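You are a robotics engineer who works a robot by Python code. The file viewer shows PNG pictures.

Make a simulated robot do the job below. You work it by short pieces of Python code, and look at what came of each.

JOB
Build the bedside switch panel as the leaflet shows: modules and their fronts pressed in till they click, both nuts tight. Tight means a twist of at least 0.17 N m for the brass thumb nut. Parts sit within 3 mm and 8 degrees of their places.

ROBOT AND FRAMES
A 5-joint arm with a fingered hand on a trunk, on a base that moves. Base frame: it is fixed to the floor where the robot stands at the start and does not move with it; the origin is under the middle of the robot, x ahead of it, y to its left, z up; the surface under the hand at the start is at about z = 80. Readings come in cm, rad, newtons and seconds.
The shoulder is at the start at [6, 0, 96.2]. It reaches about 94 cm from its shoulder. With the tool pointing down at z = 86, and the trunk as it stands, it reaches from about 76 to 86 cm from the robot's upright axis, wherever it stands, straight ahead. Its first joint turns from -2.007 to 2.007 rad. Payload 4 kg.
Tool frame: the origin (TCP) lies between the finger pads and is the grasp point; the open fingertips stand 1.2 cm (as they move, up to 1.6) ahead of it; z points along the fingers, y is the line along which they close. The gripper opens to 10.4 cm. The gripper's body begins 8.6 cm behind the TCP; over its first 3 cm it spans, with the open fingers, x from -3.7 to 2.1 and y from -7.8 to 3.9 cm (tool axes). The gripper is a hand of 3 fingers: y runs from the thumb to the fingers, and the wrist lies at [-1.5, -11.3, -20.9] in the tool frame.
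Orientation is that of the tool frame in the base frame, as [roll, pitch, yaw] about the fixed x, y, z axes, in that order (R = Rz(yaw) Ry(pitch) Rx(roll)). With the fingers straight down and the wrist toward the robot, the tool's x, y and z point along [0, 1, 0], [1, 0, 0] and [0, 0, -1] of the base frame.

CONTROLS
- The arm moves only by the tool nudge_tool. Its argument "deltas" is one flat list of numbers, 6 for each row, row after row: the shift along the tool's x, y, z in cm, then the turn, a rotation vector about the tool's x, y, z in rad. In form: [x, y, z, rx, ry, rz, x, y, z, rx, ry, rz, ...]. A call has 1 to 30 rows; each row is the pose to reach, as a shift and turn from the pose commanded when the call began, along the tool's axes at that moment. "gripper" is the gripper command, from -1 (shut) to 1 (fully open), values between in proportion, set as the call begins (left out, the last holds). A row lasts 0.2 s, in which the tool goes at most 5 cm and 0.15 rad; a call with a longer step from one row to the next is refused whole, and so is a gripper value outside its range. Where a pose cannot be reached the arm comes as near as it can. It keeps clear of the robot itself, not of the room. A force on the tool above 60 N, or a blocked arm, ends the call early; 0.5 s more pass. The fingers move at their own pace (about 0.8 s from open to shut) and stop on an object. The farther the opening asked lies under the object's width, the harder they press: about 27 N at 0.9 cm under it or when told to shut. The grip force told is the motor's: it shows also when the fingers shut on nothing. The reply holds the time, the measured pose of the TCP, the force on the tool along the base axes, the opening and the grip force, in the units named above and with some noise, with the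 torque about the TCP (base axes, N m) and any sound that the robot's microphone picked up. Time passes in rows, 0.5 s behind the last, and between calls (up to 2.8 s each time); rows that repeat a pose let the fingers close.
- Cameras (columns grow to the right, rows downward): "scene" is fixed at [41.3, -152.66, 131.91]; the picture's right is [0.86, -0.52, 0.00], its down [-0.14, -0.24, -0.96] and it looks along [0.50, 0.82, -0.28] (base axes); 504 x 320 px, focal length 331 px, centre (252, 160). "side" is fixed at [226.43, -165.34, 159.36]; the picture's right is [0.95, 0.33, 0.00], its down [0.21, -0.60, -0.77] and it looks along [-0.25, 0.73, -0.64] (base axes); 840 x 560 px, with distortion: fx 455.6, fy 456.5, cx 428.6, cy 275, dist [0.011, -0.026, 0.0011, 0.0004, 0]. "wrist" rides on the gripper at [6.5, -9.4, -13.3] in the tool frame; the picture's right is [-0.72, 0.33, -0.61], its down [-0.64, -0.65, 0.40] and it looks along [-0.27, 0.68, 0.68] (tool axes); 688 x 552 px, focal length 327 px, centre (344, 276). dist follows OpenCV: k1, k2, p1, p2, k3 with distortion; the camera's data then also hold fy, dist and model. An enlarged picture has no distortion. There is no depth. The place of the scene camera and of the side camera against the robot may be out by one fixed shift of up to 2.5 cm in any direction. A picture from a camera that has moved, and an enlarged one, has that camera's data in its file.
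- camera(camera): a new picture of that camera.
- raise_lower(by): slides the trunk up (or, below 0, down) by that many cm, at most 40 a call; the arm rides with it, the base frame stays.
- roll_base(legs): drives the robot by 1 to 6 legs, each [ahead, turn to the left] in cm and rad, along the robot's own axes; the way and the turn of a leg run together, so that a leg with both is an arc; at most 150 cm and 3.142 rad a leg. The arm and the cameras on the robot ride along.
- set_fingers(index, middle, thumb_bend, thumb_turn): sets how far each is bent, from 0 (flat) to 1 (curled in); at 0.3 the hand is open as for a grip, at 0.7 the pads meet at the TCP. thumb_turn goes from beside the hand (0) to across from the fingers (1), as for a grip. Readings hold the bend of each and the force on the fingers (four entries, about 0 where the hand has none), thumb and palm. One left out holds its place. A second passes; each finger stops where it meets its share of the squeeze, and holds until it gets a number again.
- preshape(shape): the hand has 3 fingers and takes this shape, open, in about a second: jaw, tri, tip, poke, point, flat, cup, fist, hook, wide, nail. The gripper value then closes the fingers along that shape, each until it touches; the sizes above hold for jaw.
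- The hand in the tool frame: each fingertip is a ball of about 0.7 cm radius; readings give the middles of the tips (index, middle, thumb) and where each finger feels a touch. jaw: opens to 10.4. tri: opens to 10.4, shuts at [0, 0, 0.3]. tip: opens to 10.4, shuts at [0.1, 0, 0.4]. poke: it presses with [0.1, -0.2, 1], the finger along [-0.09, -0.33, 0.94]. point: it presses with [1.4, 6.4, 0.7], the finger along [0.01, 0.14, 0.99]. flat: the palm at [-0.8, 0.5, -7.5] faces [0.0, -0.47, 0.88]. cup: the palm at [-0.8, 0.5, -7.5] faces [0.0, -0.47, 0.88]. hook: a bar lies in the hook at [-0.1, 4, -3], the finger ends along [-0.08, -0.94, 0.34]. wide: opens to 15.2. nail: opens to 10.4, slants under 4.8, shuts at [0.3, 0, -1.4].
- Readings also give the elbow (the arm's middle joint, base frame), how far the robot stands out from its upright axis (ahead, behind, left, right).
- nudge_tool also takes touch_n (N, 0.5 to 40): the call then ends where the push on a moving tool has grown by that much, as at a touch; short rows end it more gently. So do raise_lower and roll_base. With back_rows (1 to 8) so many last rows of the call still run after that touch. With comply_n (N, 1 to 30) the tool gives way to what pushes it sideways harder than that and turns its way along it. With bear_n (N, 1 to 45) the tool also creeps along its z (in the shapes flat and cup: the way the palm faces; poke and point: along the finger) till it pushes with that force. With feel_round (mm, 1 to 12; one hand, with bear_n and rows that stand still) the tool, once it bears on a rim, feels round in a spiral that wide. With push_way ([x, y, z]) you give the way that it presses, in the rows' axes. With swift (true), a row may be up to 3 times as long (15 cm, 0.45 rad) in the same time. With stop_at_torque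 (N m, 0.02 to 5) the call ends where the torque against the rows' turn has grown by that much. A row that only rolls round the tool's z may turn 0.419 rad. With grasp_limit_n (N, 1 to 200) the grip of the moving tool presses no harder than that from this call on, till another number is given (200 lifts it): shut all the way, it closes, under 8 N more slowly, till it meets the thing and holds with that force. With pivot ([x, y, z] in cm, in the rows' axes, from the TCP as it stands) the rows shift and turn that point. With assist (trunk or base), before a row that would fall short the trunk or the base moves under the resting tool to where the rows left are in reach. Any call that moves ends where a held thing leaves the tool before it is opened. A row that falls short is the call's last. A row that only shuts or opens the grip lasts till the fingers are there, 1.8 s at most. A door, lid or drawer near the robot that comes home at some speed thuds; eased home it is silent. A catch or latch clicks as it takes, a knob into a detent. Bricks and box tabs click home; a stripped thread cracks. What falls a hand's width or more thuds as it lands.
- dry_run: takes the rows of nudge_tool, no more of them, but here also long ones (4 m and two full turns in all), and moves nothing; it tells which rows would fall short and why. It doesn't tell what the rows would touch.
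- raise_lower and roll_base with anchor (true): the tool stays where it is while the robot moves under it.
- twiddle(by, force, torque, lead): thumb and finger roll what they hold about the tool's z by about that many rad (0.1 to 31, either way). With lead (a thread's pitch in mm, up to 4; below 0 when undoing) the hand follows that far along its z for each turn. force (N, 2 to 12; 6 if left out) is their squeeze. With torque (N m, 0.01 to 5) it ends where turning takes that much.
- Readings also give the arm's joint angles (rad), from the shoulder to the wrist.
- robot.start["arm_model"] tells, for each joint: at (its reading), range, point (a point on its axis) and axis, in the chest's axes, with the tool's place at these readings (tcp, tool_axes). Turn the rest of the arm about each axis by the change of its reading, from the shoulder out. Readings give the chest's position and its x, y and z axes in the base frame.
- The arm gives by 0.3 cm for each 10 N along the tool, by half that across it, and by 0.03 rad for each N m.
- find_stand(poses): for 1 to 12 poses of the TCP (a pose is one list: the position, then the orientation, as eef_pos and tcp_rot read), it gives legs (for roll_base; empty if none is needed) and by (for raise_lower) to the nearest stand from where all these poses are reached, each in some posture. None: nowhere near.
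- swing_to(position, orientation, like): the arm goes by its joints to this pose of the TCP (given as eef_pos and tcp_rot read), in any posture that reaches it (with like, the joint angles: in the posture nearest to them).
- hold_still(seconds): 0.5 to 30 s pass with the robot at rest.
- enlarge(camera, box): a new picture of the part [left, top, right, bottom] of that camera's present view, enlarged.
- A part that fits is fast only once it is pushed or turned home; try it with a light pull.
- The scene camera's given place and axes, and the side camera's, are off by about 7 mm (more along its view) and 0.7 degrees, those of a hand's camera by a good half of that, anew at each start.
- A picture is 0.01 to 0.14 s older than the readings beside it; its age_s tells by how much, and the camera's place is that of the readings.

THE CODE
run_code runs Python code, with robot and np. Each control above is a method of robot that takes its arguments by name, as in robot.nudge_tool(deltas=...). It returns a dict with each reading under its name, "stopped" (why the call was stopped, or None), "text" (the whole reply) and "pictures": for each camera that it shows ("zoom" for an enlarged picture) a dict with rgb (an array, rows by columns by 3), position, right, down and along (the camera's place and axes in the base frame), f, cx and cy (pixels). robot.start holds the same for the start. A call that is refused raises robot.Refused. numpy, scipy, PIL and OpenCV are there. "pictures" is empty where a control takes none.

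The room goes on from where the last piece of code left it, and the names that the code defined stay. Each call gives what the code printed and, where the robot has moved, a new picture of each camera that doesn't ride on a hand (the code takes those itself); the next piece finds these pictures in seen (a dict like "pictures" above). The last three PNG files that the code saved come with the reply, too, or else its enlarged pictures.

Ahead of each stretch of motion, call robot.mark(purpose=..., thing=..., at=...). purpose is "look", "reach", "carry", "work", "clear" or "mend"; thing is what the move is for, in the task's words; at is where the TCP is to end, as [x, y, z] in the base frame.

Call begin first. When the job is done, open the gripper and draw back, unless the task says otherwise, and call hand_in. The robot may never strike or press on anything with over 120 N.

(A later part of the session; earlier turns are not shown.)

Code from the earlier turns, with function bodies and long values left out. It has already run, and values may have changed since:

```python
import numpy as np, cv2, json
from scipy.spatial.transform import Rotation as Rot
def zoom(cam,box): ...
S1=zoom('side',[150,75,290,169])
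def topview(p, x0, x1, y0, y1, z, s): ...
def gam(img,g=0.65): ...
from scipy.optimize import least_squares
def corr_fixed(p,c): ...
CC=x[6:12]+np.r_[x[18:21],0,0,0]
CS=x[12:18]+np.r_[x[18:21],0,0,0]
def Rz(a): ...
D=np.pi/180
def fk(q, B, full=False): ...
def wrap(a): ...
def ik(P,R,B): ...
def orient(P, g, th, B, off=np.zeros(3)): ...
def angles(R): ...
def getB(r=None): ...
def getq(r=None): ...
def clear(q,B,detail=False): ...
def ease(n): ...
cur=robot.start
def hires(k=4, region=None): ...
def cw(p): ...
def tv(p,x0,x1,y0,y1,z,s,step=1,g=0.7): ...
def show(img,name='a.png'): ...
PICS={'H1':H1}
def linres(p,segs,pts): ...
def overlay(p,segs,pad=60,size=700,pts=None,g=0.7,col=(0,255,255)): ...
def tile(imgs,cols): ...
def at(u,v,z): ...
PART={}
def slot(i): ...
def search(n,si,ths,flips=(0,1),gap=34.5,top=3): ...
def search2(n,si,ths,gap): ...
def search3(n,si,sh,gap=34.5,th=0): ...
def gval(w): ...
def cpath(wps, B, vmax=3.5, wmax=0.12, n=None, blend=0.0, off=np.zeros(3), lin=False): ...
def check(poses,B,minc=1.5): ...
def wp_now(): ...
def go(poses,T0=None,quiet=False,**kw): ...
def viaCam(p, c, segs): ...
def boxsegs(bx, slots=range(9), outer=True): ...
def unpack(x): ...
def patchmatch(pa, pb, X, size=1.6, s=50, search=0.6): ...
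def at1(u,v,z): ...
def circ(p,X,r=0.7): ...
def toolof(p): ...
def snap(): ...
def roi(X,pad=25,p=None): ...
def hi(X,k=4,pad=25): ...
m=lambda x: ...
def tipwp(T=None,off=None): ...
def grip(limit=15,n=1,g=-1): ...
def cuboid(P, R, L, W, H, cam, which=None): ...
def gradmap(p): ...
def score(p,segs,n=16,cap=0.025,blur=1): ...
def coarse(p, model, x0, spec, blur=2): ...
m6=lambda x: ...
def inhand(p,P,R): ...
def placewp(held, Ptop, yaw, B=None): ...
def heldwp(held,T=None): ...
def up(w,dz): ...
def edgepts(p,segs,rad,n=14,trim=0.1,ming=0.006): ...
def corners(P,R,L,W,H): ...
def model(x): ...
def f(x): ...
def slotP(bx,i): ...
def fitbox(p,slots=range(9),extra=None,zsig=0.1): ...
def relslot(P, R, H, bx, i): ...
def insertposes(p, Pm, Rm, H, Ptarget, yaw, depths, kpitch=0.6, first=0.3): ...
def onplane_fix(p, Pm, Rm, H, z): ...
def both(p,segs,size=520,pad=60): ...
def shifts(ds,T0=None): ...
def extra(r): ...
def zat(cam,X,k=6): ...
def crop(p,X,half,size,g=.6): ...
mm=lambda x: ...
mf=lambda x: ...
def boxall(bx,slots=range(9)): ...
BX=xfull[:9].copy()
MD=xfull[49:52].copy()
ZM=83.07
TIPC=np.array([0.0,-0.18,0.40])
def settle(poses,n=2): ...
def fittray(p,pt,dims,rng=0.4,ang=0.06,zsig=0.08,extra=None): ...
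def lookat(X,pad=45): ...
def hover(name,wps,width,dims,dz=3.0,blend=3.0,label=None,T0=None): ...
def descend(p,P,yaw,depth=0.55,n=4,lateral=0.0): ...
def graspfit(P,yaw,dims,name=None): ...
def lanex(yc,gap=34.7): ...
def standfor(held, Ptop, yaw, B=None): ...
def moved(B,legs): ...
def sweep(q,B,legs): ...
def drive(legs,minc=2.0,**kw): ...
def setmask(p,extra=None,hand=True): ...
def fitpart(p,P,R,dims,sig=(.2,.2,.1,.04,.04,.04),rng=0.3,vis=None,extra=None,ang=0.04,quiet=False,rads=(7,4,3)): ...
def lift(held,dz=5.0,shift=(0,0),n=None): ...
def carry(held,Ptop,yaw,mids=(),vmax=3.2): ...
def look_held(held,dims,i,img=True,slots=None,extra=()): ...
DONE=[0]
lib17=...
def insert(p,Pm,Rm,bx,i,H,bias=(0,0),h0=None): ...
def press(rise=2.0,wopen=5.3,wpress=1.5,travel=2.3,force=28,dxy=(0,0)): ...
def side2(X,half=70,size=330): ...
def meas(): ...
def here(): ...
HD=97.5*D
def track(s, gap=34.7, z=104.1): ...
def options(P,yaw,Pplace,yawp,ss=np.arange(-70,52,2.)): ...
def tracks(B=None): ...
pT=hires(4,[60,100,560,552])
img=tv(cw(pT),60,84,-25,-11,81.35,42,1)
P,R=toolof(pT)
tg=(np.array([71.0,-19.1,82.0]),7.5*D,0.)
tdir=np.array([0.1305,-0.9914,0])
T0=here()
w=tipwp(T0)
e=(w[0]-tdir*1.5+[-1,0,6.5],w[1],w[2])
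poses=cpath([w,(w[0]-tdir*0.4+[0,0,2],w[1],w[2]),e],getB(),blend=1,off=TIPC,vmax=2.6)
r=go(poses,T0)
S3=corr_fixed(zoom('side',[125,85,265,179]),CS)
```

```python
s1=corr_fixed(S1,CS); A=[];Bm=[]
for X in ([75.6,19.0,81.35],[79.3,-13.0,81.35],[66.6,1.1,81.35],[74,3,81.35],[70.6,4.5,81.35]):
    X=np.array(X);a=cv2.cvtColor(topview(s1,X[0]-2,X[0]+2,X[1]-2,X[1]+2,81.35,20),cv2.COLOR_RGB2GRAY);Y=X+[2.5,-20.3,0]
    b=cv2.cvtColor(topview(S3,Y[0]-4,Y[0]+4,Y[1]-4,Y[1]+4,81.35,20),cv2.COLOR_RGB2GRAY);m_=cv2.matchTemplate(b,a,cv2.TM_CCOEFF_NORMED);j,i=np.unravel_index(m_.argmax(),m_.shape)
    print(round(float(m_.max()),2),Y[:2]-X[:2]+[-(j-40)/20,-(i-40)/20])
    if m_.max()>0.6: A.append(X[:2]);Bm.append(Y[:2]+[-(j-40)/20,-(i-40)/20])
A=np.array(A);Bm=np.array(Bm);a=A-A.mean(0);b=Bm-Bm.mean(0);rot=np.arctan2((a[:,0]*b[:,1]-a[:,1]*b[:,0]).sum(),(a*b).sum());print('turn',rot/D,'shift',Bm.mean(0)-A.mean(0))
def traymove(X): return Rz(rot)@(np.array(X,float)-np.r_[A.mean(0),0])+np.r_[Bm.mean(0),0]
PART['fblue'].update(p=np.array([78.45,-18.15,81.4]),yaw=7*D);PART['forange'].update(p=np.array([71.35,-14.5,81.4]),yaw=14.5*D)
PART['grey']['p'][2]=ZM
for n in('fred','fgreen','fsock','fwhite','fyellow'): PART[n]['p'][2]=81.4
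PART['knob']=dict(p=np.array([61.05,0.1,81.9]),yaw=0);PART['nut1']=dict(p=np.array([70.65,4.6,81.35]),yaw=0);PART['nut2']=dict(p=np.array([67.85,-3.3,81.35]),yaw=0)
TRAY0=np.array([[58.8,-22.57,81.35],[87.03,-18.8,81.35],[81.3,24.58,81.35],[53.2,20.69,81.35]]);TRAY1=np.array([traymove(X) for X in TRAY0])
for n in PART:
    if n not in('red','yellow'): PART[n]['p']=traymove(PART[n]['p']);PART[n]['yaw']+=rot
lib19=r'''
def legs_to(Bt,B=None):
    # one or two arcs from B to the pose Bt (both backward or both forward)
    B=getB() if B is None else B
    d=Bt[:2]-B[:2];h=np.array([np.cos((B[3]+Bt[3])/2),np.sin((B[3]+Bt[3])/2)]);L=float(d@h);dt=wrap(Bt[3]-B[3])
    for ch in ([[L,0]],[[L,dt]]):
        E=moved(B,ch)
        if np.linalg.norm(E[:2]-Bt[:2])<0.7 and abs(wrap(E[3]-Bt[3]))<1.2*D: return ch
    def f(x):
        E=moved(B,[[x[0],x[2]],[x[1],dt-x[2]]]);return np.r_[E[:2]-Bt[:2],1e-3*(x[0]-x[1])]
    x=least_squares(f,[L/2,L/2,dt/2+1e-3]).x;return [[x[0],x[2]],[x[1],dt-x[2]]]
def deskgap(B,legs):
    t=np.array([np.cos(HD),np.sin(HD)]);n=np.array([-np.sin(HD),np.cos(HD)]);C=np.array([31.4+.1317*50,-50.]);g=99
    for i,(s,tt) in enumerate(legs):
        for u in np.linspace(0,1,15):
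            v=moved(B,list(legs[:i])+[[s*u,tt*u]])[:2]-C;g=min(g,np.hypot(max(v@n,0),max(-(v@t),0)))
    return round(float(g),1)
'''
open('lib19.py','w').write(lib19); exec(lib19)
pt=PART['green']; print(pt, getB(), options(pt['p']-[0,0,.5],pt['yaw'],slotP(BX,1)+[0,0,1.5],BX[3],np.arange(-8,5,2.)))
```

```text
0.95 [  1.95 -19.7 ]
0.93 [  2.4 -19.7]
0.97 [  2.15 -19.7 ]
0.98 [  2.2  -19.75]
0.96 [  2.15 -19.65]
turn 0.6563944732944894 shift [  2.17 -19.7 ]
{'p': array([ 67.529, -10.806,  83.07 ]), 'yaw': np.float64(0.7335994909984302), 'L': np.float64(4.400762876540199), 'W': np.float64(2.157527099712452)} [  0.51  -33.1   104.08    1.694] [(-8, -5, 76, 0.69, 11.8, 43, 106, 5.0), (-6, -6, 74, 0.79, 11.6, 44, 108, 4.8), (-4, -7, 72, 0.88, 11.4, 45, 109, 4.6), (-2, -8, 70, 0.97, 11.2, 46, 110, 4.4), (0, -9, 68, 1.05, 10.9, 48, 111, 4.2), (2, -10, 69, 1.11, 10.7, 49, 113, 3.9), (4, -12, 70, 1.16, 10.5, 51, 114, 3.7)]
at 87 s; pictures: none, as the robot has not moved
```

```python
robot.mark(purpose='reach',thing='green module',at=list(pt['p']))
print(deskgap(getB(),[[-27,0]])); drive([[-27,0]])
p=hover('green',[lambda w,t:((w[0]+t[0])/2+[-1,0,1.2],w[1]*.45+t[1]*.55,0),lambda w,t:(t[0]+[0.3,-3,1.6],t[1]-2*D,0)],6.2,MD,label='green module')
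P,yw,sg=fittray(p,pt,MD); pt.update(p=P,yaw=yw); pH=p
show(tile([overlay(cw(p),sg,80,420),cv2.resize(gam(snap()['rgb']),(523,420))],2))
```

```text
34.9
base [  3.76 -60.05] 97.18 planned [  3.839 -59.894] 97.08 off lane -0.35 stop None None
t 94.2 P [ 67.5  -10.72  86.38] ang [41.948  0.034 -6.589] F [-1.7, 0.5, 0.3] M [-0.02, -0.01, 0.0] w 5.99 gf 0.1 stop None {"joints allow a turn about the tool's z of": [0.0, 0.0], 'stops so far': 2}
part [ 67.787 -11.187  83.01 ] rpy [ 0.001 -0.009 42.746] 0.93 158 126 0.53
at 94 s; pictures: scene, side, a.png
```

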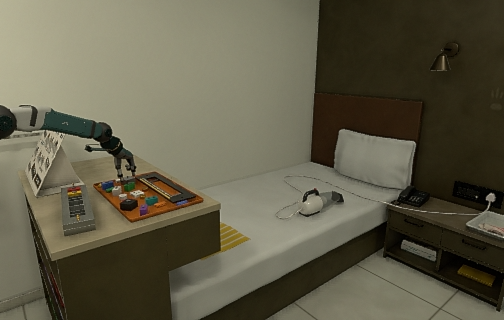

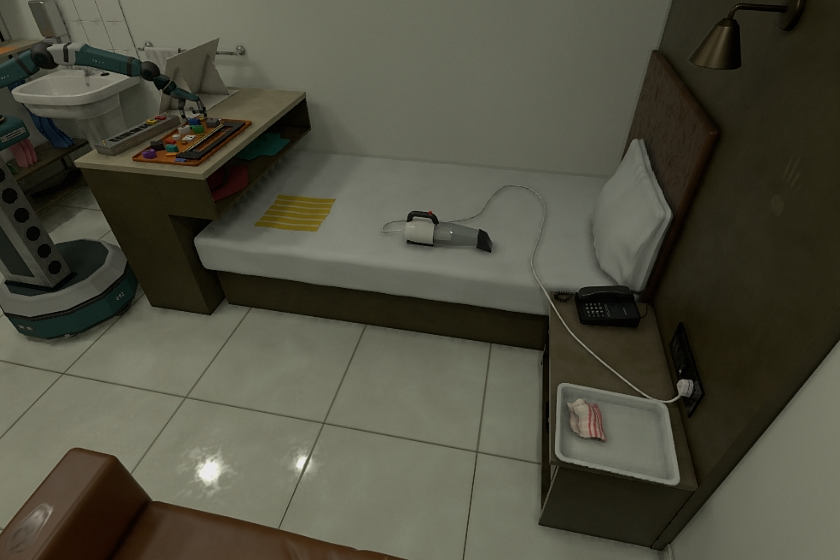

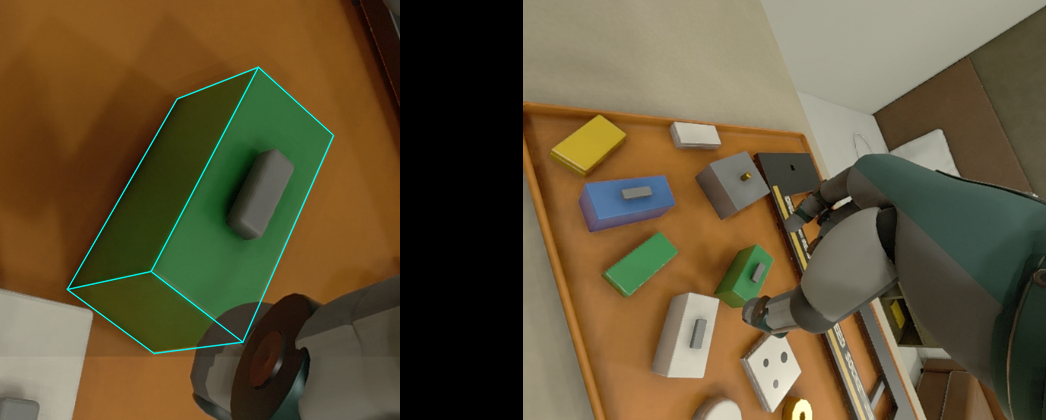

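```python
HG=hires(4,[0,100,440,552]); PICS['HG']=HG
poses,T0=descend(pH,pt['p'],pt['yaw']); go(poses,T0,quiet=True); grip(15)
held,p,sg=graspfit(pt['p'],pt['yaw'],MD)
show(tile([tv(cw(HG),54,74,-17,5,81.4,30,2),overlay(cw(p),sg,40,400)],2))
Pt=slotP(BX,1)+[0,0,MD[2]+0.6]; s=standfor(held,Pt,BX[3]); E=moved(getB(),[[s,0]]); R=Rz(BX[3])@held[1].T; print(s,E,ik(Pt-R@held[0],R,E),deskgap(getB(),[[s,0]]))
```

```text
t 97.1 P [ 67.6  -11.08  82.85] ang [42.781 -0.204 -7.334] F [-0.1, 0.4, -0.1] M [0.03, -0.01, -0.02] w 3.89 gf 15.4 stop None {'mean force': [-0.09, 0.12, -0.1], 'touch': [[-0.08, 2.28, 0.44], None, [0.0, -2.26, 0.34]], "joints allow a turn about the tool's z of": [0.0, 0.0], 'stops so far': 2}
[[0.02, 2.57, 0.42], [-0.79, -0.18, -5.45], [-0.01, -2.77, 0.31]] [14.9, 0.0, 0.0, 0.0, 15.0, 0.0]
part [ 67.891 -11.292  83.127] rpy [-0.829  0.235 41.656] 0.73 130 122 0.44
in hand [-0.257 -0.055 -0.073] touch [[-0.08, 2.28, 0.44], None, [0.0, -2.26, 0.34]]
48.38106013739891 [ -2.268 -12.077 104.21    1.696] [ 1.85   0.355  2.168 -0.041 -0.183] 35.0
at 97 s; pictures: scene, side, a.png
```

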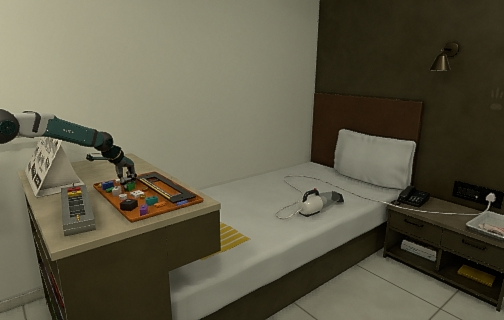

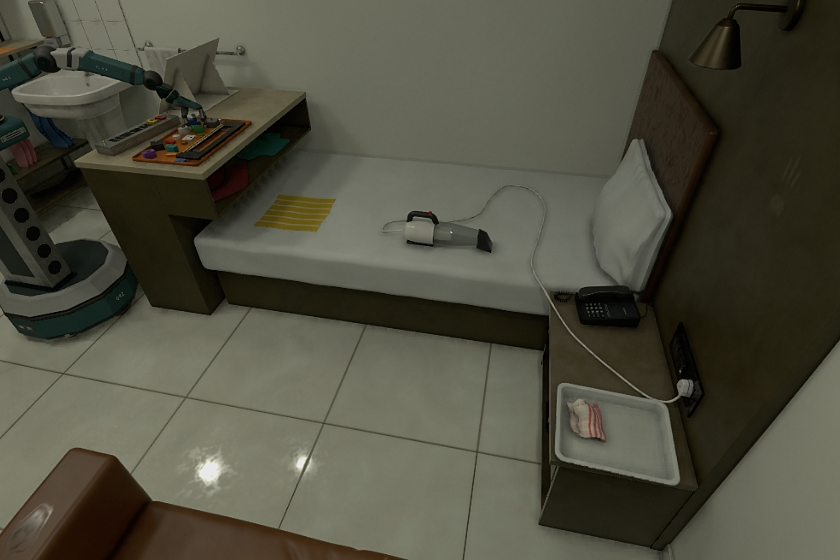

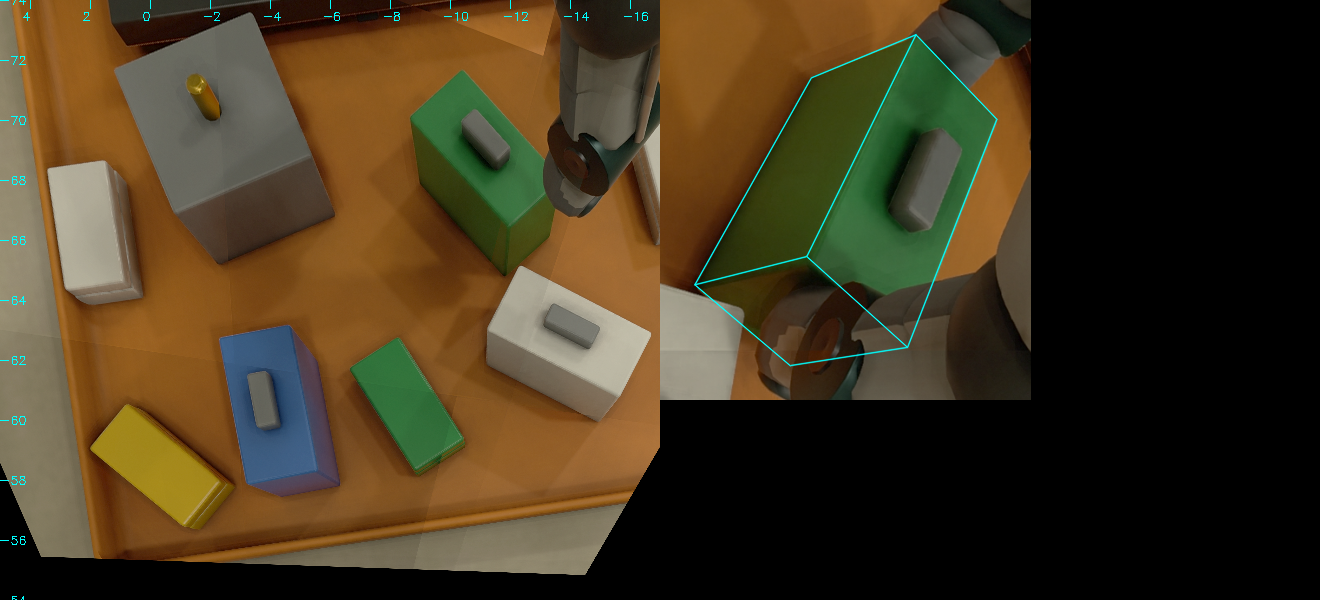

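```python
lib20=r'''
def liftswing(held,qf,dz=5.5,vmax=4.2):
    # straight up, then by the joints to qf, in one flowing path
    T0=here();B=getB();w=heldwp(held,T0);q0=ik(*T0,B);T0f=fk(q0,B)
    ups=cpath([w,up(w,dz)],B,n=10,off=held[0],lin=True);Q=[q0]+[ik(P,R,B) for P,R in ups]
    qa,qb=Q[6],Q[-1];qc=qb+(qf-qb)*min(0.5,5.0/max(5.0,np.linalg.norm(fk(qf,B)[0]-fk(qb,B)[0])))
    Q=Q[:6]+[(1-t)**2*qa+2*t*(1-t)*qb+t*t*qc for t in np.linspace(0,1,8)]+[qc+(qf-qc)*t for t in np.linspace(0,1,20)[1:]]
    Ps=[fk(q,B) for q in Q];ds=[max(np.linalg.norm(a[0]-b[0]),28*Rot.from_matrix(a[1].T@b[1]).magnitude()) for a,b in zip(Ps,Ps[1:])]
    s=np.r_[0,np.cumsum(ds)];n=min(30,max(3,int(np.ceil(1.57*s[-1]/vmax))));u=ease(n)*s[-1];Q=np.array(Q)
    poses=[fk(np.array([np.interp(v,s,Q[:,k]) for k in range(5)]),B) for v in u]
    zs=np.array([(P+R@held[0])[2] for P,R in poses]);assert zs[np.argmax(zs>w[0][2]+dz-1):].min()>min(w[0][2]+dz,zs[-1])-1.2,zs
    return go(poses,T0f,quiet=True)
def qfor(held,Ptop,yaw,E):
    w1,dt=placewp(held,Ptop,yaw,E);R,_=orient(w1[0],w1[1],w1[2],E,held[0]);return ik(w1[0]-R@held[0],R,E)
'''
open('lib20.py','w').write(lib20); exec(lib20)
robot.mark(purpose='carry',thing='green module',at=list(Pt))
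qf=qfor(held,Pt+[0.3,-1.5,2.6],BX[3],E); print(sweep(qf,getB(),[[s,0]]))
liftswing(held,qf,6.5); drive([[s,0]])
carry(held,Pt,BX[3],vmax=1.6)
p,Pm,Rm,bx,sg=look_held(held,MD,1); show(both(p,sg+boxsegs(bx,[1]),420))
```

```text
7.177577577833
base [ -2.19 -11.56] 96.87 planned [ -2.288 -12.097] 97.17 off lane 0.09 stop None None
tilt left -0.43
t 106.4 P [ 46.92 -13.08  87.25] ang [-0.472 -0.261 -6.876] F [-0.5, -0.2, -0.3] M [0.01, -0.01, 0.03] w 3.88 gf 14.9 stop None {'mean force': [0.02, 0.01, -0.36], 'touch': [[0.02, 2.18, 0.41], None, [-0.07, -2.29, 0.31]], "joints allow a turn about the tool's z of": [0.0, 0.0], 'stops so far': 2}
part [ 46.887 -13.387  87.072] rpy [ 0.779  1.326 -0.201] 0.7 124 109 0.19
in hand [-0.37   0.074  0.193]
box [ 46.776 -10.662  83.934] -1.79 0.7 277 255 0.31
bottom against slot [ 0.131 -0.185  0.371] rpy [0.779 1.326 1.585]
at 106 s; pictures: scene, side, a.png
```

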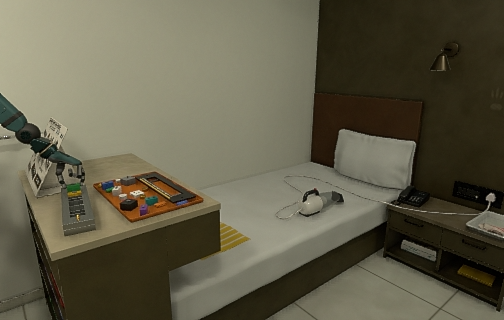

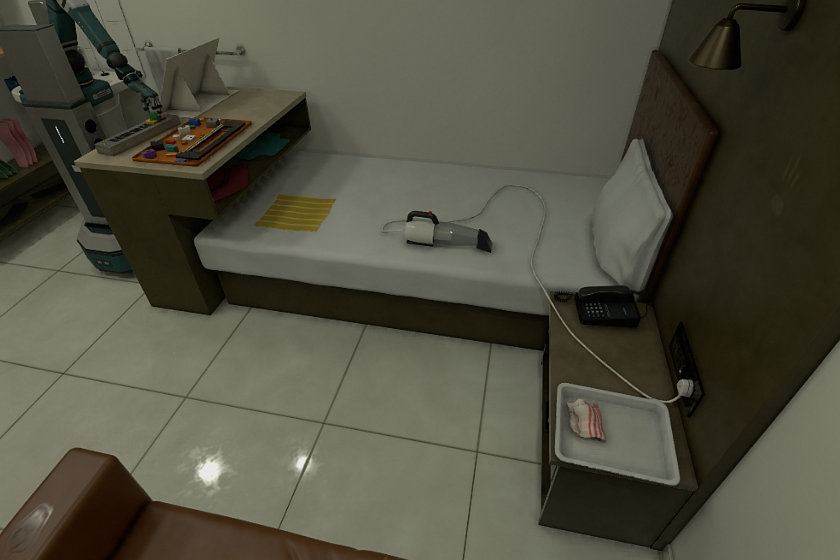

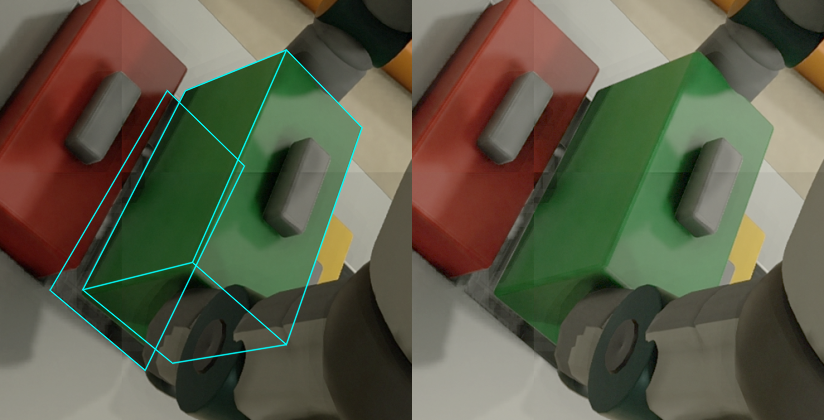

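```python
def look_held(held,dims,i,p=None,extra=(),zs=0.012):
    p=p or hires(4,[120,200,560,552]);P,R=toolof(p)
    Pm,Rm,sg=fitpart(p,P+R@held[0],R@held[1],dims,rng=0.08,ang=0.02,sig=(.2,.2,zs,.04,.012,.04));tp=np.array(p['reading']['fingertips'])
    print('in hand',inhand(p,Pm,Rm)[0],'tips middle',round((tp[0,1]+tp[2,1])/2,3))
    ex=[corners(Pm,Rm,*dims)]+[corners(slotP(BX,j)+[0,0,1.05],Rz(BX[3]),4.5,4.7 if j in(5,6) else 2.2,1.05) for j in DONE]+list(extra)
    bx=fitbox(p,extra=ex);e,rp=relslot(Pm,Rm,dims[2],bx,i)
    return p,Pm,Rm,bx,sg
p,Pm,Rm,bx,sg=look_held(held,MD,1,p); ims=[overlay(cw(p),sg+boxsegs(bx,[1]),50,330,pts=p['_pts'])]
def seat(p,Pm,Rm,bx,i,dims,label,**kw):
    d=insert(p,Pm,Rm,bx,i,dims[2])
    if d>0.8:
        robot.mark(purpose='work',thing=label,at=list(slotP(BX,i)+[0,0,2.2]))
        h=press(**kw);print('heard',h)
        if h: DONE.append(i)
        return side2(slotP(BX,i)+[0,0,1])
    print('NOT IN');return None
im=seat(p,Pm,Rm,bx,1,MD,'green module')
if im is None:
    p,Pm,Rm,bx,sg=look_held(held,MD,1); im=both(p,sg+boxsegs(bx,[1]),420)
show(np.hstack([np.pad(ims[0],((0,max(0,im.shape[0]-ims[0].shape[0])),(0,0),(0,0))),np.pad(im,((0,max(0,ims[0].shape[0]-im.shape[0])),(0,0),(0,0)))]))
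```

```text
part [ 46.887 -13.387  87.072] rpy [ 0.779  1.322 -0.2  ] 0.7 124 109 0.19
in hand [-0.37   0.074  0.194] tips middle -0.13
box [ 46.776 -10.662  83.934] -1.79 0.7 277 255 0.31
bottom against slot [ 0.131 -0.186  0.371] rpy [0.779 1.322 1.586]
t 108.3 P [ 46.85 -12.99  86.7 ] ang [-1.857 -0.775 -5.845] F [-0.2, 0.5, 0.2] M [0.01, -0.02, 0.03] w 3.88 gf 15.0 stop stopped in row 7: the force on the tool changed by as much as was asked; the commanded pose now lies on the row's line, as far along as the tool got {'touch': [[-0.05, 2.22, 0.39], None, [-0.13, -2.29, 0.3]], "joints allow a turn about the tool's z of": [0.0, 0.0], 'stops so far': 2, 'stopped in row 7': "the force on the tool changed by as much as was asked; the commanded pose now lies on the row's line, as far along as the tool got"}
depth 0.29
NOT IN
part [ 46.881 -13.247  86.442] rpy [ 1.091  1.803 -2.258] 0.6 126 107 0.48
in hand [-0.273 -0.046  0.002] tips middle -0.13
box [ 46.993 -10.791  83.769] -1.81 0.65 263 239 0.31
bottom against slot [-0.122  0.093 -0.093] rpy [ 1.091  1.803 -0.452]
at 108 s; pictures: scene, side, a.png
```

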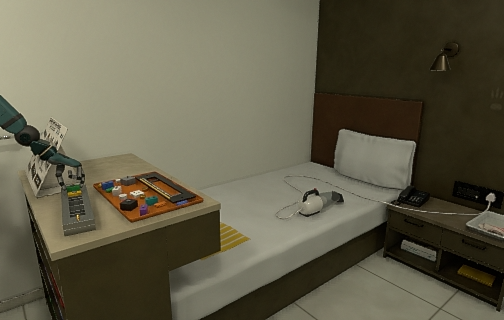

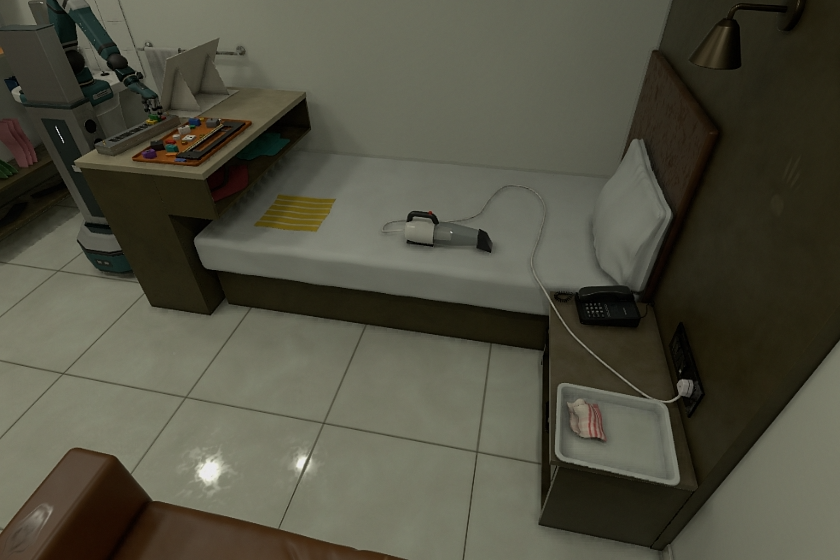

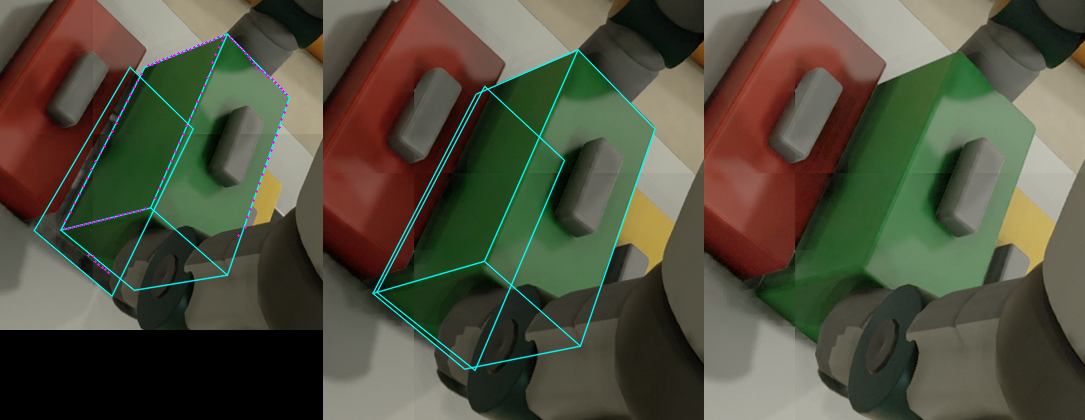

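```python
lib21=r'''
def fit(ps,model,x0,sig,rads=(20,10,5,3),n=14,trim=0.1,xp=None):
    if isinstance(ps,dict): ps=[ps];m0=model;model=lambda x:[m0(x)]
    x=np.array(x0,float);x0=x.copy() if xp is None else np.array(xp,float);sig=np.array(sig,float)
    for rad in rads:
        pts=[edgepts(p,s,rad,n,trim) for p,s in zip(ps,model(x))];c=max(0.8,rad/5)
        g=lambda x:np.concatenate([linres(p,s,q) for p,s,q in zip(ps,model(x),pts) if q])
        def f(x):
            e=g(x);return np.r_[np.sign(e)*c*np.sqrt(np.log1p((e/c)**2)),(x-x0)/sig*0.7]
        x=least_squares(f,x,x_scale=np.minimum(sig,0.1)).x
    e=g(x)
    return x,dict(n=len(e),inl=int((abs(e)<1.5).sum()),med=round(float(np.median(abs(e))),2),pts=pts)
'''
open('lib21.py','w').write(lib21); exec(lib21)
p,Pm,Rm,bx,sg=look_held(held,MD,1,p)
Pm2=onplane_fix(p,Pm,Rm,MD[2],bx[2]); relslot(Pm2,Rm,MD[2],bx,1); print(inhand(p,Pm2,Rm)[0])
show(overlay(cw(p),sg+boxsegs(bx,[1]),50,640,pts=p['_pts'],g=.55))
```

```text
part [ 46.789 -13.193  86.509] rpy [ 0.353 -0.18  -2.675] 0.6 122 76 0.84
in hand [-0.229 -0.138 -0.072] tips middle -0.13
box [ 46.994 -10.791  83.769] -1.81 0.65 263 240 0.31
bottom against slot [-0.12   0.108 -0.028] rpy [ 0.353 -0.18  -0.869]
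bottom against slot [-0.137  0.123  0.   ] rpy [ 0.353 -0.18  -0.869]
[-0.218 -0.155 -0.101]
at 108 s; pictures: a.png
```

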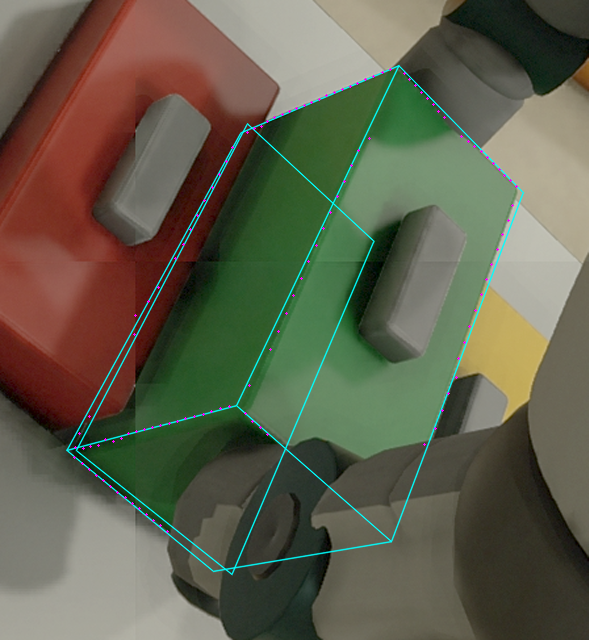

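```python
lib22=r'''
FRONTS=[]
def seated(bx,js):
    o=[corners(slotP(bx,j)+[0,0,1.05],Rz(bx[3]),4.5,4.7 if j in(5,6) else 2.2,1.05) for j in js]
    return o+[corners(slotP(bx,j)+[0,0,2.15],Rz(bx[3]),4.05,4.45 if j==6 else 2.0,1.1) for j in js if j in FRONTS]
def look_held(held,dims,i,p=None,zs=0.06,zrest=0.0):
    p=p or hires(4,[120,200,560,552]);P,R=toolof(p);P0=P+R@held[0];R0=R@held[1]
    bx=fitbox(p,extra=[corners(P0+[0,0,.1],R0,*(np.array(dims)+.3))]+seated(BX,DONE))
    Pm,Rm,sg=fitpart(p,P0,R0,dims,rng=0.08,ang=0.02,sig=(.2,.2,zs,.04,.02,.04),extra=seated(bx,[j for j in DONE if j<i]));tp=np.array(p['reading']['fingertips'])
    print('in hand',inhand(p,Pm,Rm)[0],'tips middle',round((tp[0,1]+tp[2,1])/2,3))
    e,rp=relslot(Pm-[0,0,zrest],Rm,dims[2],bx,i)
    return p,Pm,Rm,bx,sg
'''
open('lib22.py','w').write(lib22); exec(lib22)
p,Pm,Rm,bx,sg=look_held(held,MD,1,p)
Pm2=onplane_fix(p,Pm,Rm,MD[2],bx[2]); e,rp=relslot(Pm2,Rm,MD[2],bx,1)
assert np.linalg.norm(e[:2]-[-.14,.12])<0.12
im=seat(p,Pm2,Rm,bx,1,MD,'green module')
if im is None:
    p,Pm,Rm,bx,sg=look_held(held,MD,1); im=both(p,sg+boxsegs(bx,[1]),420)
show(im)
```

```text
box [ 46.994 -10.791  83.769] -1.81 0.65 262 238 0.31
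part [ 46.859 -13.241  86.446] rpy [ 1.43   1.23  -2.355] 0.6 106 83 0.46
in hand [-0.269 -0.067 -0.003] tips middle -0.13
bottom against slot [-0.116  0.115 -0.089] rpy [ 1.43   1.23  -0.549]
bottom against slot [-0.172  0.162  0.   ] rpy [ 1.43   1.23  -0.549]
t 111.4 P [ 46.97 -13.01  85.38] ang [-1.657 -2.027 -6.249] F [0.9, -0.4, 0.3] M [-0.03, 0.01, -0.02] w 3.88 gf 14.8 stop stopped in row 11: the force on the tool changed by as much as was asked; the commanded pose now lies on the row's line, as far along as the tool got {'touch': [[0.04, 2.1, 0.4], None, [-0.13, -2.25, 0.28]], "joints allow a turn about the tool's z of": [0.0, 0.0], 'stops so far': 2, 'stopped in row 11': "the force on the tool changed by as much as was asked; the commanded pose now lies on the row's line, as far along as the tool got"}
depth 1.17
t 117.1 P [ 46.94 -12.9   86.17] ang [-1.696 -1.686 -6.191] F [-4.2, 3.1, 23.4] M [0.06, 0.49, -0.04] w 1.57 gf 0.1 stop None {'touch': [None, None, [0.33, -1.84, 1.19]], "joints allow a turn about the tool's z of": [0.0, 0.0], 'heard': 'snap', 'stops so far': 2}
heard snap
at 117 s; pictures: scene, side, a.png
```

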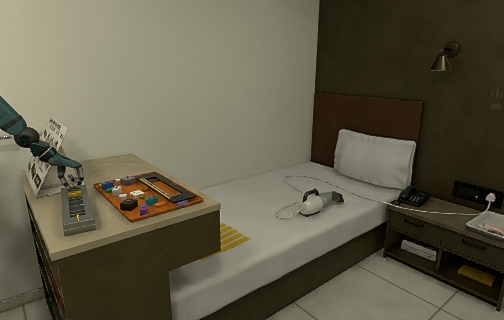

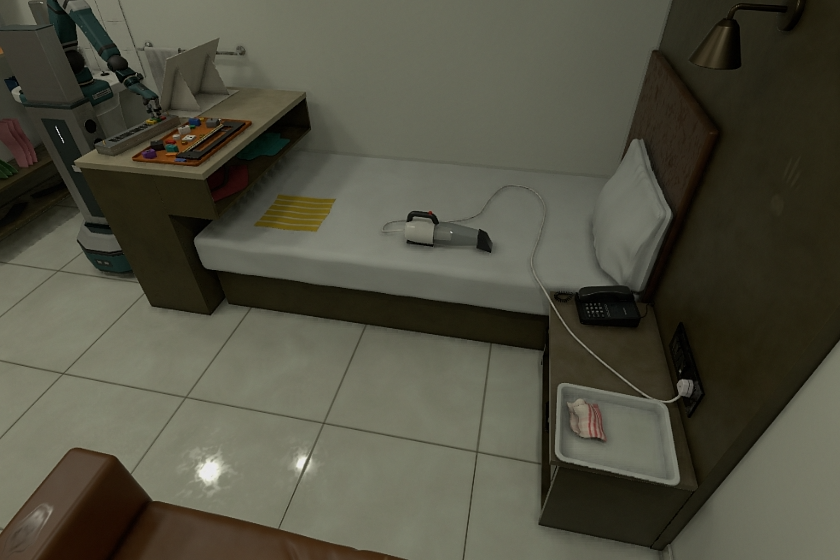

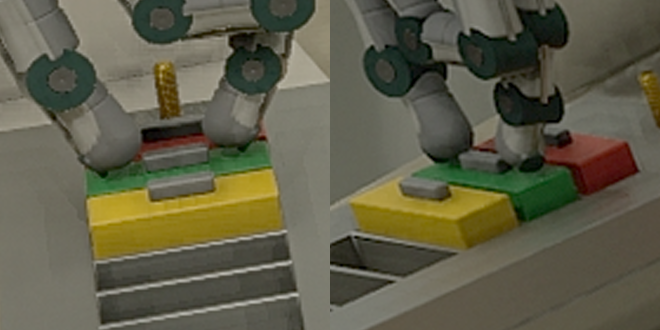

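```python
lib23=r'''
def rise(dz=4.0,dxy=(0,0),label=None,width=None):
    T0=here();w=tipwp(T0);e=(w[0]+[dxy[0],dxy[1],dz],w[1],w[2])
    poses=cpath([w,up(w,min(dz,3.0)),e] if any(dxy) else [w,e],getB(),blend=1.5,off=TIPC,vmax=3.0)
    if label: robot.mark(purpose='clear',thing=label,at=list(poses[-1][0]))
    return go(poses,T0,quiet=True,**({'gripper':gval(width)} if width else {}))
'''
open('lib23.py','w').write(lib23); exec(lib23)
lib17=lib17.replace('kpitch=0.6','kpitch=0.0').replace('wpress=1.5','wpress=1.25'); open('lib17.py','w').write(lib17); exec(lib17)
FD=np.array([4.03,1.96,1.1]); WD=np.array([MD[0],4.68,MD[2]])
for n,dm,X,a in (('blue',MD,None,None),('white',MD,None,None),('grey',WD,None,None),('fgreen',FD,(60.6,-8.5),32),('fyellow',FD,(58.55,-0.3),51),('fwhite',FD,(66.5,2.2),8)):
    if X: PART[n].update(p=np.array([*X,81.4]),yaw=a*D)
    P,yw,sg=fittray(HG,PART[n],dm,rng=0.6,ang=0.08); PART[n].update(p=P,yaw=yw)
pt=PART['blue']; print(tracks(),options(pt['p']-[0,0,.5],pt['yaw'],slotP(BX,4)+[0,0,1.5],BX[3],np.arange(0,12,2.)))
L=4-tracks(); rise(4.5,(1.5,0),'green module')
robot.mark(purpose='reach',thing='blue module',at=list(pt['p'])); drive([[L,0]])
p=hover('blue',[lambda w,t:(np.array([60,-25,89.]),w[1]*.4+t[1]*.6,0),lambda w,t:(t[0]+[0.8,-3.5,1.6],t[1],0)],5.9,MD,label='blue module')
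P,yw,sg=fittray(p,pt,MD); pt.update(p=P,yaw=yw); pH=p; print(clear(getq(),getB(),True))
show(overlay(cw(p),sg,120,420))
```

```text
part [59.985 -4.613 83.124] rpy [ 0.004  0.019 10.79 ] 0.98 179 164 0.35
part [ 62.18  -13.703  83.137] rpy [-0.024 -0.011 62.369] 1.0 140 120 0.62
part [68.847 -3.204 83.04 ] rpy [-0.008 -0.004 22.825] 0.41 76 74 0.33
part [60.5   -8.573 81.528] rpy [-0.002  0.013 32.493] 0.99 140 123 0.67
part [58.485 -0.225 81.515] rpy [-0.01  -0.016 50.312] 0.99 179 155 0.54
part [66.442  2.085 81.51 ] rpy [-0.    -0.018  8.798] 0.98 180 151 0.5
43.39999999999242 [(0, 20, 63, 1.37, 4.0, 6, 75, 17.8), (2, 18, 64, 1.4, 3.7, 7, 76, 17.4), (4, 17, 65, 1.44, 3.3, 8, 78, 17.1), (6, 16, 67, 1.47, 3.0, 10, 79, 16.8), (8, 15, 68, 1.5, 2.7, 11, 81, 16.5), (10, 13, 70, 1.53, 2.4, 13, 82, 16.1)]
base [  2.66 -51.26] 96.89 planned [  2.42  -50.836] 96.88 off lane -0.29 stop None None
t 125.5 P [60.17 -4.59 86.45] ang [10.853 -0.142 17.418] F [-0.2, -0.5, 0.2] M [-0.03, 0.0, 0.0] w 5.64 gf 0.1 stop None {"joints allow a turn about the tool's z of": [0.0, 0.0], 'stops so far': 2}
part [59.907 -4.639 83.023] rpy [ 0.004 -0.003 10.434] 0.85 129 124 0.4
{'upper': np.float64(38.51409693702181), 'fore': np.float64(11.479660213656492), 'ring': np.float64(10.230751189866124), 'palm': np.float64(12.722721746315376), 'cam': np.float64(3.747052139567792), 'thumb': np.float64(13.668460462309618), 'fing': np.float64(18.299834499512848)}
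at 126 s; pictures: scene, side, a.png
```

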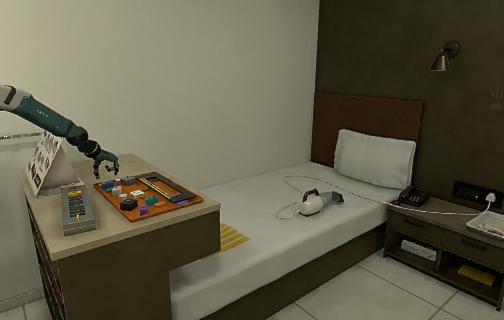

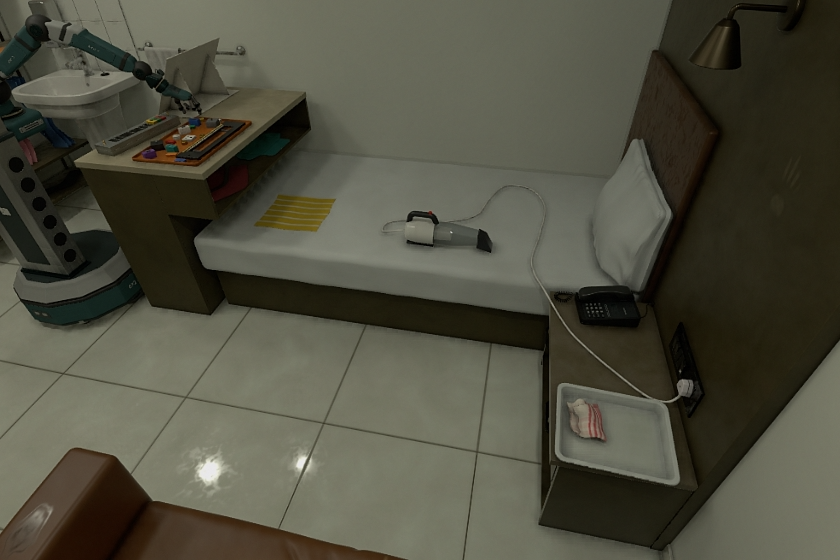

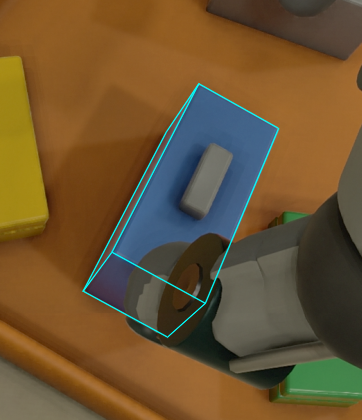

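```python
def pick(name,p,dims,depth=0.55,limit=15):
    pt=PART[name];poses,T0=descend(p,pt['p'],pt['yaw'],depth);go(poses,T0,quiet=True);grip(limit)
    held,pg,sg=graspfit(pt['p'],pt['yaw'],dims);return held,overlay(cw(pg),sg,40,330)
def graspfit(P,yaw,dims,name=None):
    p=lookat(corners(P,Rz(yaw),*dims));Pt,Rt=toolof(p)
    mid=Pt+Rt@TIPC;ax=Rz(yaw)[:,0];P0=np.array(P)+ax*((mid-P)@ax)
    Pm,Rm,sg=fitpart(p,P0,Rz(yaw),dims,sig=(.2,.2,.1,.02,.02,.04),rng=0.28);h=inhand(p,Pm,Rm);tp=np.array(cur['fingertips'])
    print('in hand',h[0],'tips middle',round((tp[0,1]+tp[2,1])/2,3));return h,p,sg
def transfer(held,Pt,label,dz=6.0,turn=0.0):
    robot.mark(purpose='carry',thing=label,at=list(Pt))
    s=standfor(held,Pt,BX[3]);E=moved(getB(),[[s,0]]);print('travel',round(s,1),'gap',deskgap(getB(),[[s,0]]))
    if abs(s)<1.5:
        T0=here();w=heldwp(held,T0);w1,dt=placewp(held,Pt,BX[3])
        go(settle(cpath([w,up(w,dz),(w1[0]+[1.5,0,2.2],w1[1],w1[2]),w1],getB(),blend=3,off=held[0],vmax=3.4)),T0);print('tilt left',dt);return
    qf=qfor(held,Pt+[0.3,-1.0*np.sign(s),2.6],BX[3],E)
    if s>0: assert sweep(qf,getB(),[[s,0]])>2;liftswing(held,qf,dz);drive([[s,0]]);carry(held,Pt,BX[3],vmax=1.6)
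    else: lift(held,dz,(-2,0));drive([[s,0]]);carry(held,Pt,BX[3],[lambda w,w1:(w1[0]+[2.5,-1.0,2.0],w1[1],w1[2])])
held,im=pick('blue',pH,MD,0.5)
assert 3.6<cur['width']<4.3
Pt=slotP(BX,4)+[0,0,MD[2]+0.55]; transfer(held,Pt,'blue module')
p,Pm,Rm,bx,sg=look_held(held,MD,4); show(tile([im,overlay(cw(p),sg+boxsegs(bx,[4]),50,420,pts=p['_pts'])],2))
```

```text
t 128.2 P [60.16 -4.93 82.89] ang [10.216  0.196 17.762] F [0.5, -0.4, 0.7] M [0.0, 0.02, 0.0] w 3.99 gf 14.8 stop None {'mean force': [-0.15, -0.01, 0.08], 'touch': [[0.04, 2.13, 0.42], None, [-0.05, -2.3, 0.28]], "joints allow a turn about the tool's z of": [0.0, 0.0], 'stops so far': 2}
[[0.02, 2.61, 0.34], [-0.84, -0.38, -5.29], [-0.06, -2.78, 0.31]] [13.3, 0.0, 0.0, 0.0, 13.3, 0.1]
part [59.935 -4.621 83.083] rpy [-0.335 -0.128 10.885] 0.84 131 122 0.21
in hand [ 0.22  -0.066 -0.108] tips middle -0.085
travel 4.4 gap 35.1
base [  2.04 -47.06] 96.88 planned [  2.145 -46.946] 96.89 off lane -0.36 stop None None
tilt left 0.07
t 133.5 P [ 46.38 -21.05  87.01] ang [-2.145  0.413 18.106] F [-0.9, -0.9, 0.2] M [0.0, -0.03, 0.04] w 3.95 gf 14.6 stop None {'mean force': [0.22, -0.07, -0.16], 'touch': [[-0.02, 2.36, 0.37], None, [0.01, -2.2, 0.3]], "joints allow a turn about the tool's z of": [0.0, 0.0], 'stops so far': 2}
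box [ 46.872 -10.698  83.929] -1.86 0.56 210 169 0.46
part [ 46.39  -20.747  87.132] rpy [ 0.025  0.389 -1.991] 0.83 129 119 0.18
in hand [ 0.213 -0.046 -0.115] tips middle -0.085
bottom against slot [-0.173 -0.063  0.435] rpy [ 0.025  0.389 -0.127]
at 134 s; pictures: scene, side, a.png
```

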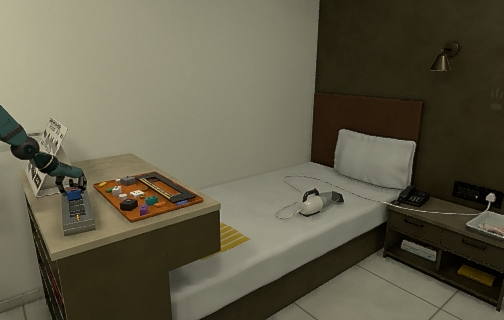

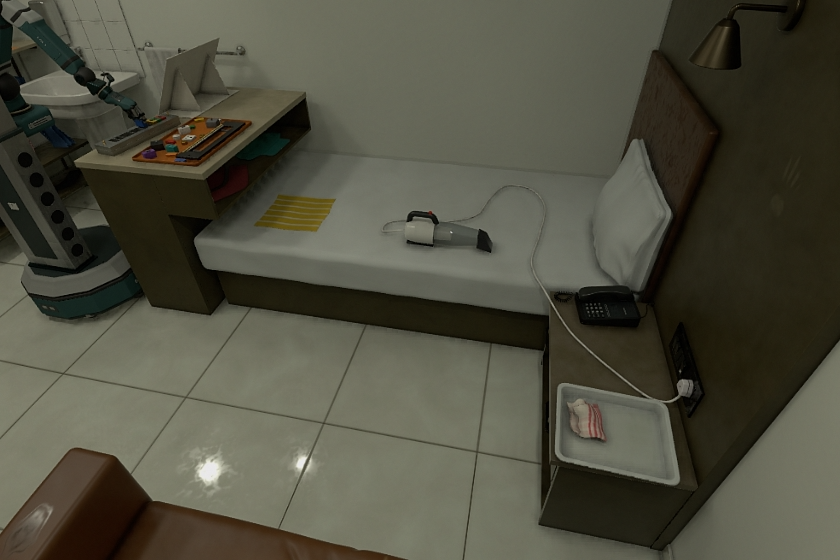

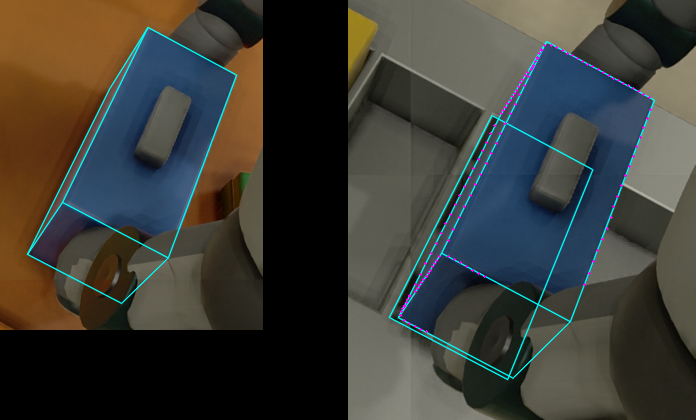

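```python
def pressoff(held):
    P,R=here();ph=angles(R)[2];nail=np.array([-0.3*np.clip(ph/(6*D),-1,1),-0.12,1.1]);return (R@(held[0]-nail))[:2]
im=seat(p,Pm,Rm,bx,4,MD,'blue module',dxy=pressoff(held))
if im is None:
    p,Pm,Rm,bx,sg=look_held(held,MD,4); im=both(p,sg+boxsegs(bx,[4]),420)
show(im)
pt=PART['white']; print(tracks(),pt,options(pt['p']-[0,0,.5],pt['yaw'],slotP(BX,3)+[0,0,1.5],BX[3],np.arange(-36,-18,3.)))
```

```text
t 135.4 P [ 46.78 -20.98  86.37] ang [-2.203  0.414 17.991] F [-0.8, 0.8, 1.9] M [-0.03, -0.01, -0.08] w 3.89 gf 15.3 stop stopped in row 7: the force on the tool changed by as much as was asked; the commanded pose now lies on the row's line, as far along as the tool got {'touch': [[0.09, 2.21, 0.39], None, [-0.1, -2.27, 0.33]], "joints allow a turn about the tool's z of": [0.0, 0.0], 'stops so far': 2, 'stopped in row 7': "the force on the tool changed by as much as was asked; the commanded pose now lies on the row's line, as far along as the tool got"}
depth 0.26
NOT IN
box [ 46.804 -10.695  83.88 ] -1.79 0.58 205 171 0.3
part [ 46.612 -20.658  86.455] rpy [-0.966 -0.329 -0.04 ] 0.84 127 114 0.23
in hand [ 0.246 -0.101 -0.11 ] tips middle -0.065
bottom against slot [ 0.136 -0.015 -0.192] rpy [-0.966 -0.329  1.748]
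7.599999999994452 {'p': array([ 62.18 , -13.703,  83.137]), 'yaw': np.float64(1.0885499300683161), 'L': np.float64(4.424744799669466), 'W': np.float64(2.250199409305861)} [(-36, -5, 101, 0.69, 17.0, 37, 106, 9.3), (-33, -7, 98, 0.7, 16.8, 39, 108, 8.9), (-30, -8, 95, 0.73, 16.5, 41, 110, 8.5), (-27, -10, 92, 0.78, 16.3, 43, 112, 8.1), (-24, -11, 90, 0.84, 16.1, 45, 114, 7.7), (-21, -13, 87, 0.91, 15.9, 48, 116, 7.3)]
at 135 s; pictures: scene, side, a.png
```

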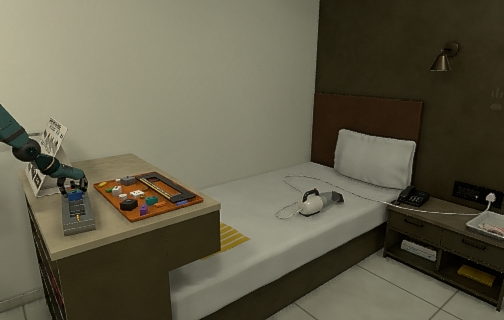

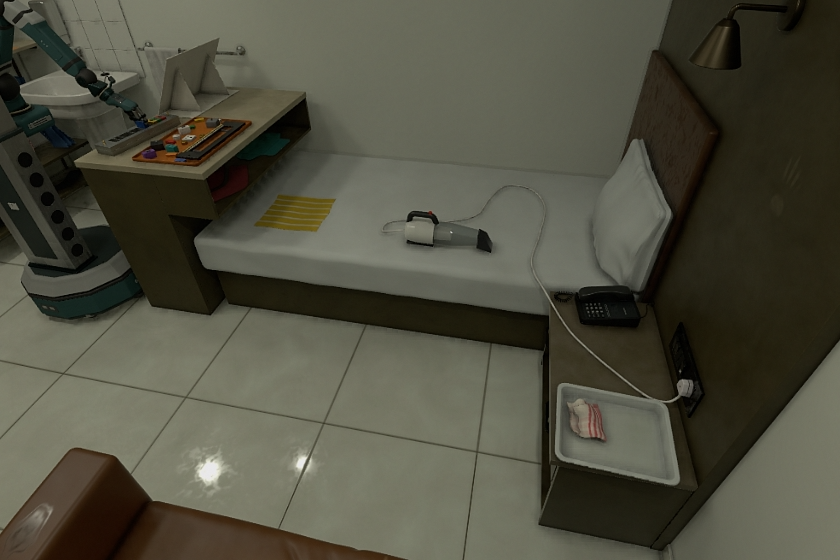

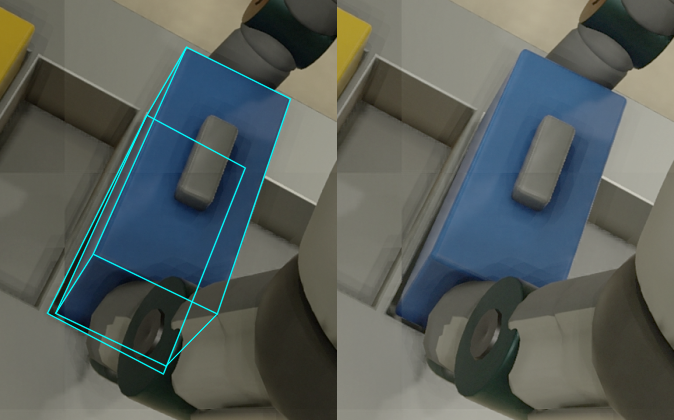

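```python
poses,T0=shifts([[-0.05,0,0.2],[-0.11,0,0.3]]); go(poses,T0)
p,Pm,Rm,bx,sg=look_held(held,MD,4); show(overlay(cw(p),sg+boxsegs(bx,[4]),50,560,pts=p['_pts'],g=.55))
```

```text
t 136.3 P [ 46.75 -20.82  86.64] ang [-2.069  0.468 18.163] F [0.9, -0.7, 1.1] M [0.0, -0.02, 0.01] w 3.85 gf 15.1 stop None {'touch': [[0.12, 2.22, 0.36], None, [-0.03, -2.39, 0.36]], "joints allow a turn about the tool's z of": [0.0, 0.0], 'stops so far': 2}
box [ 46.901 -10.768  83.953] -1.7 0.57 180 149 0.18
part [ 46.716 -20.664  86.771] rpy [-0.337 -0.331  0.977] 0.77 128 120 0.24
in hand [ 0.233 -0.076 -0.087] tips middle -0.065
bottom against slot [0.126 0.082 0.05 ] rpy [-0.337 -0.331  2.681]
at 136 s; pictures: scene, side, a.png
```

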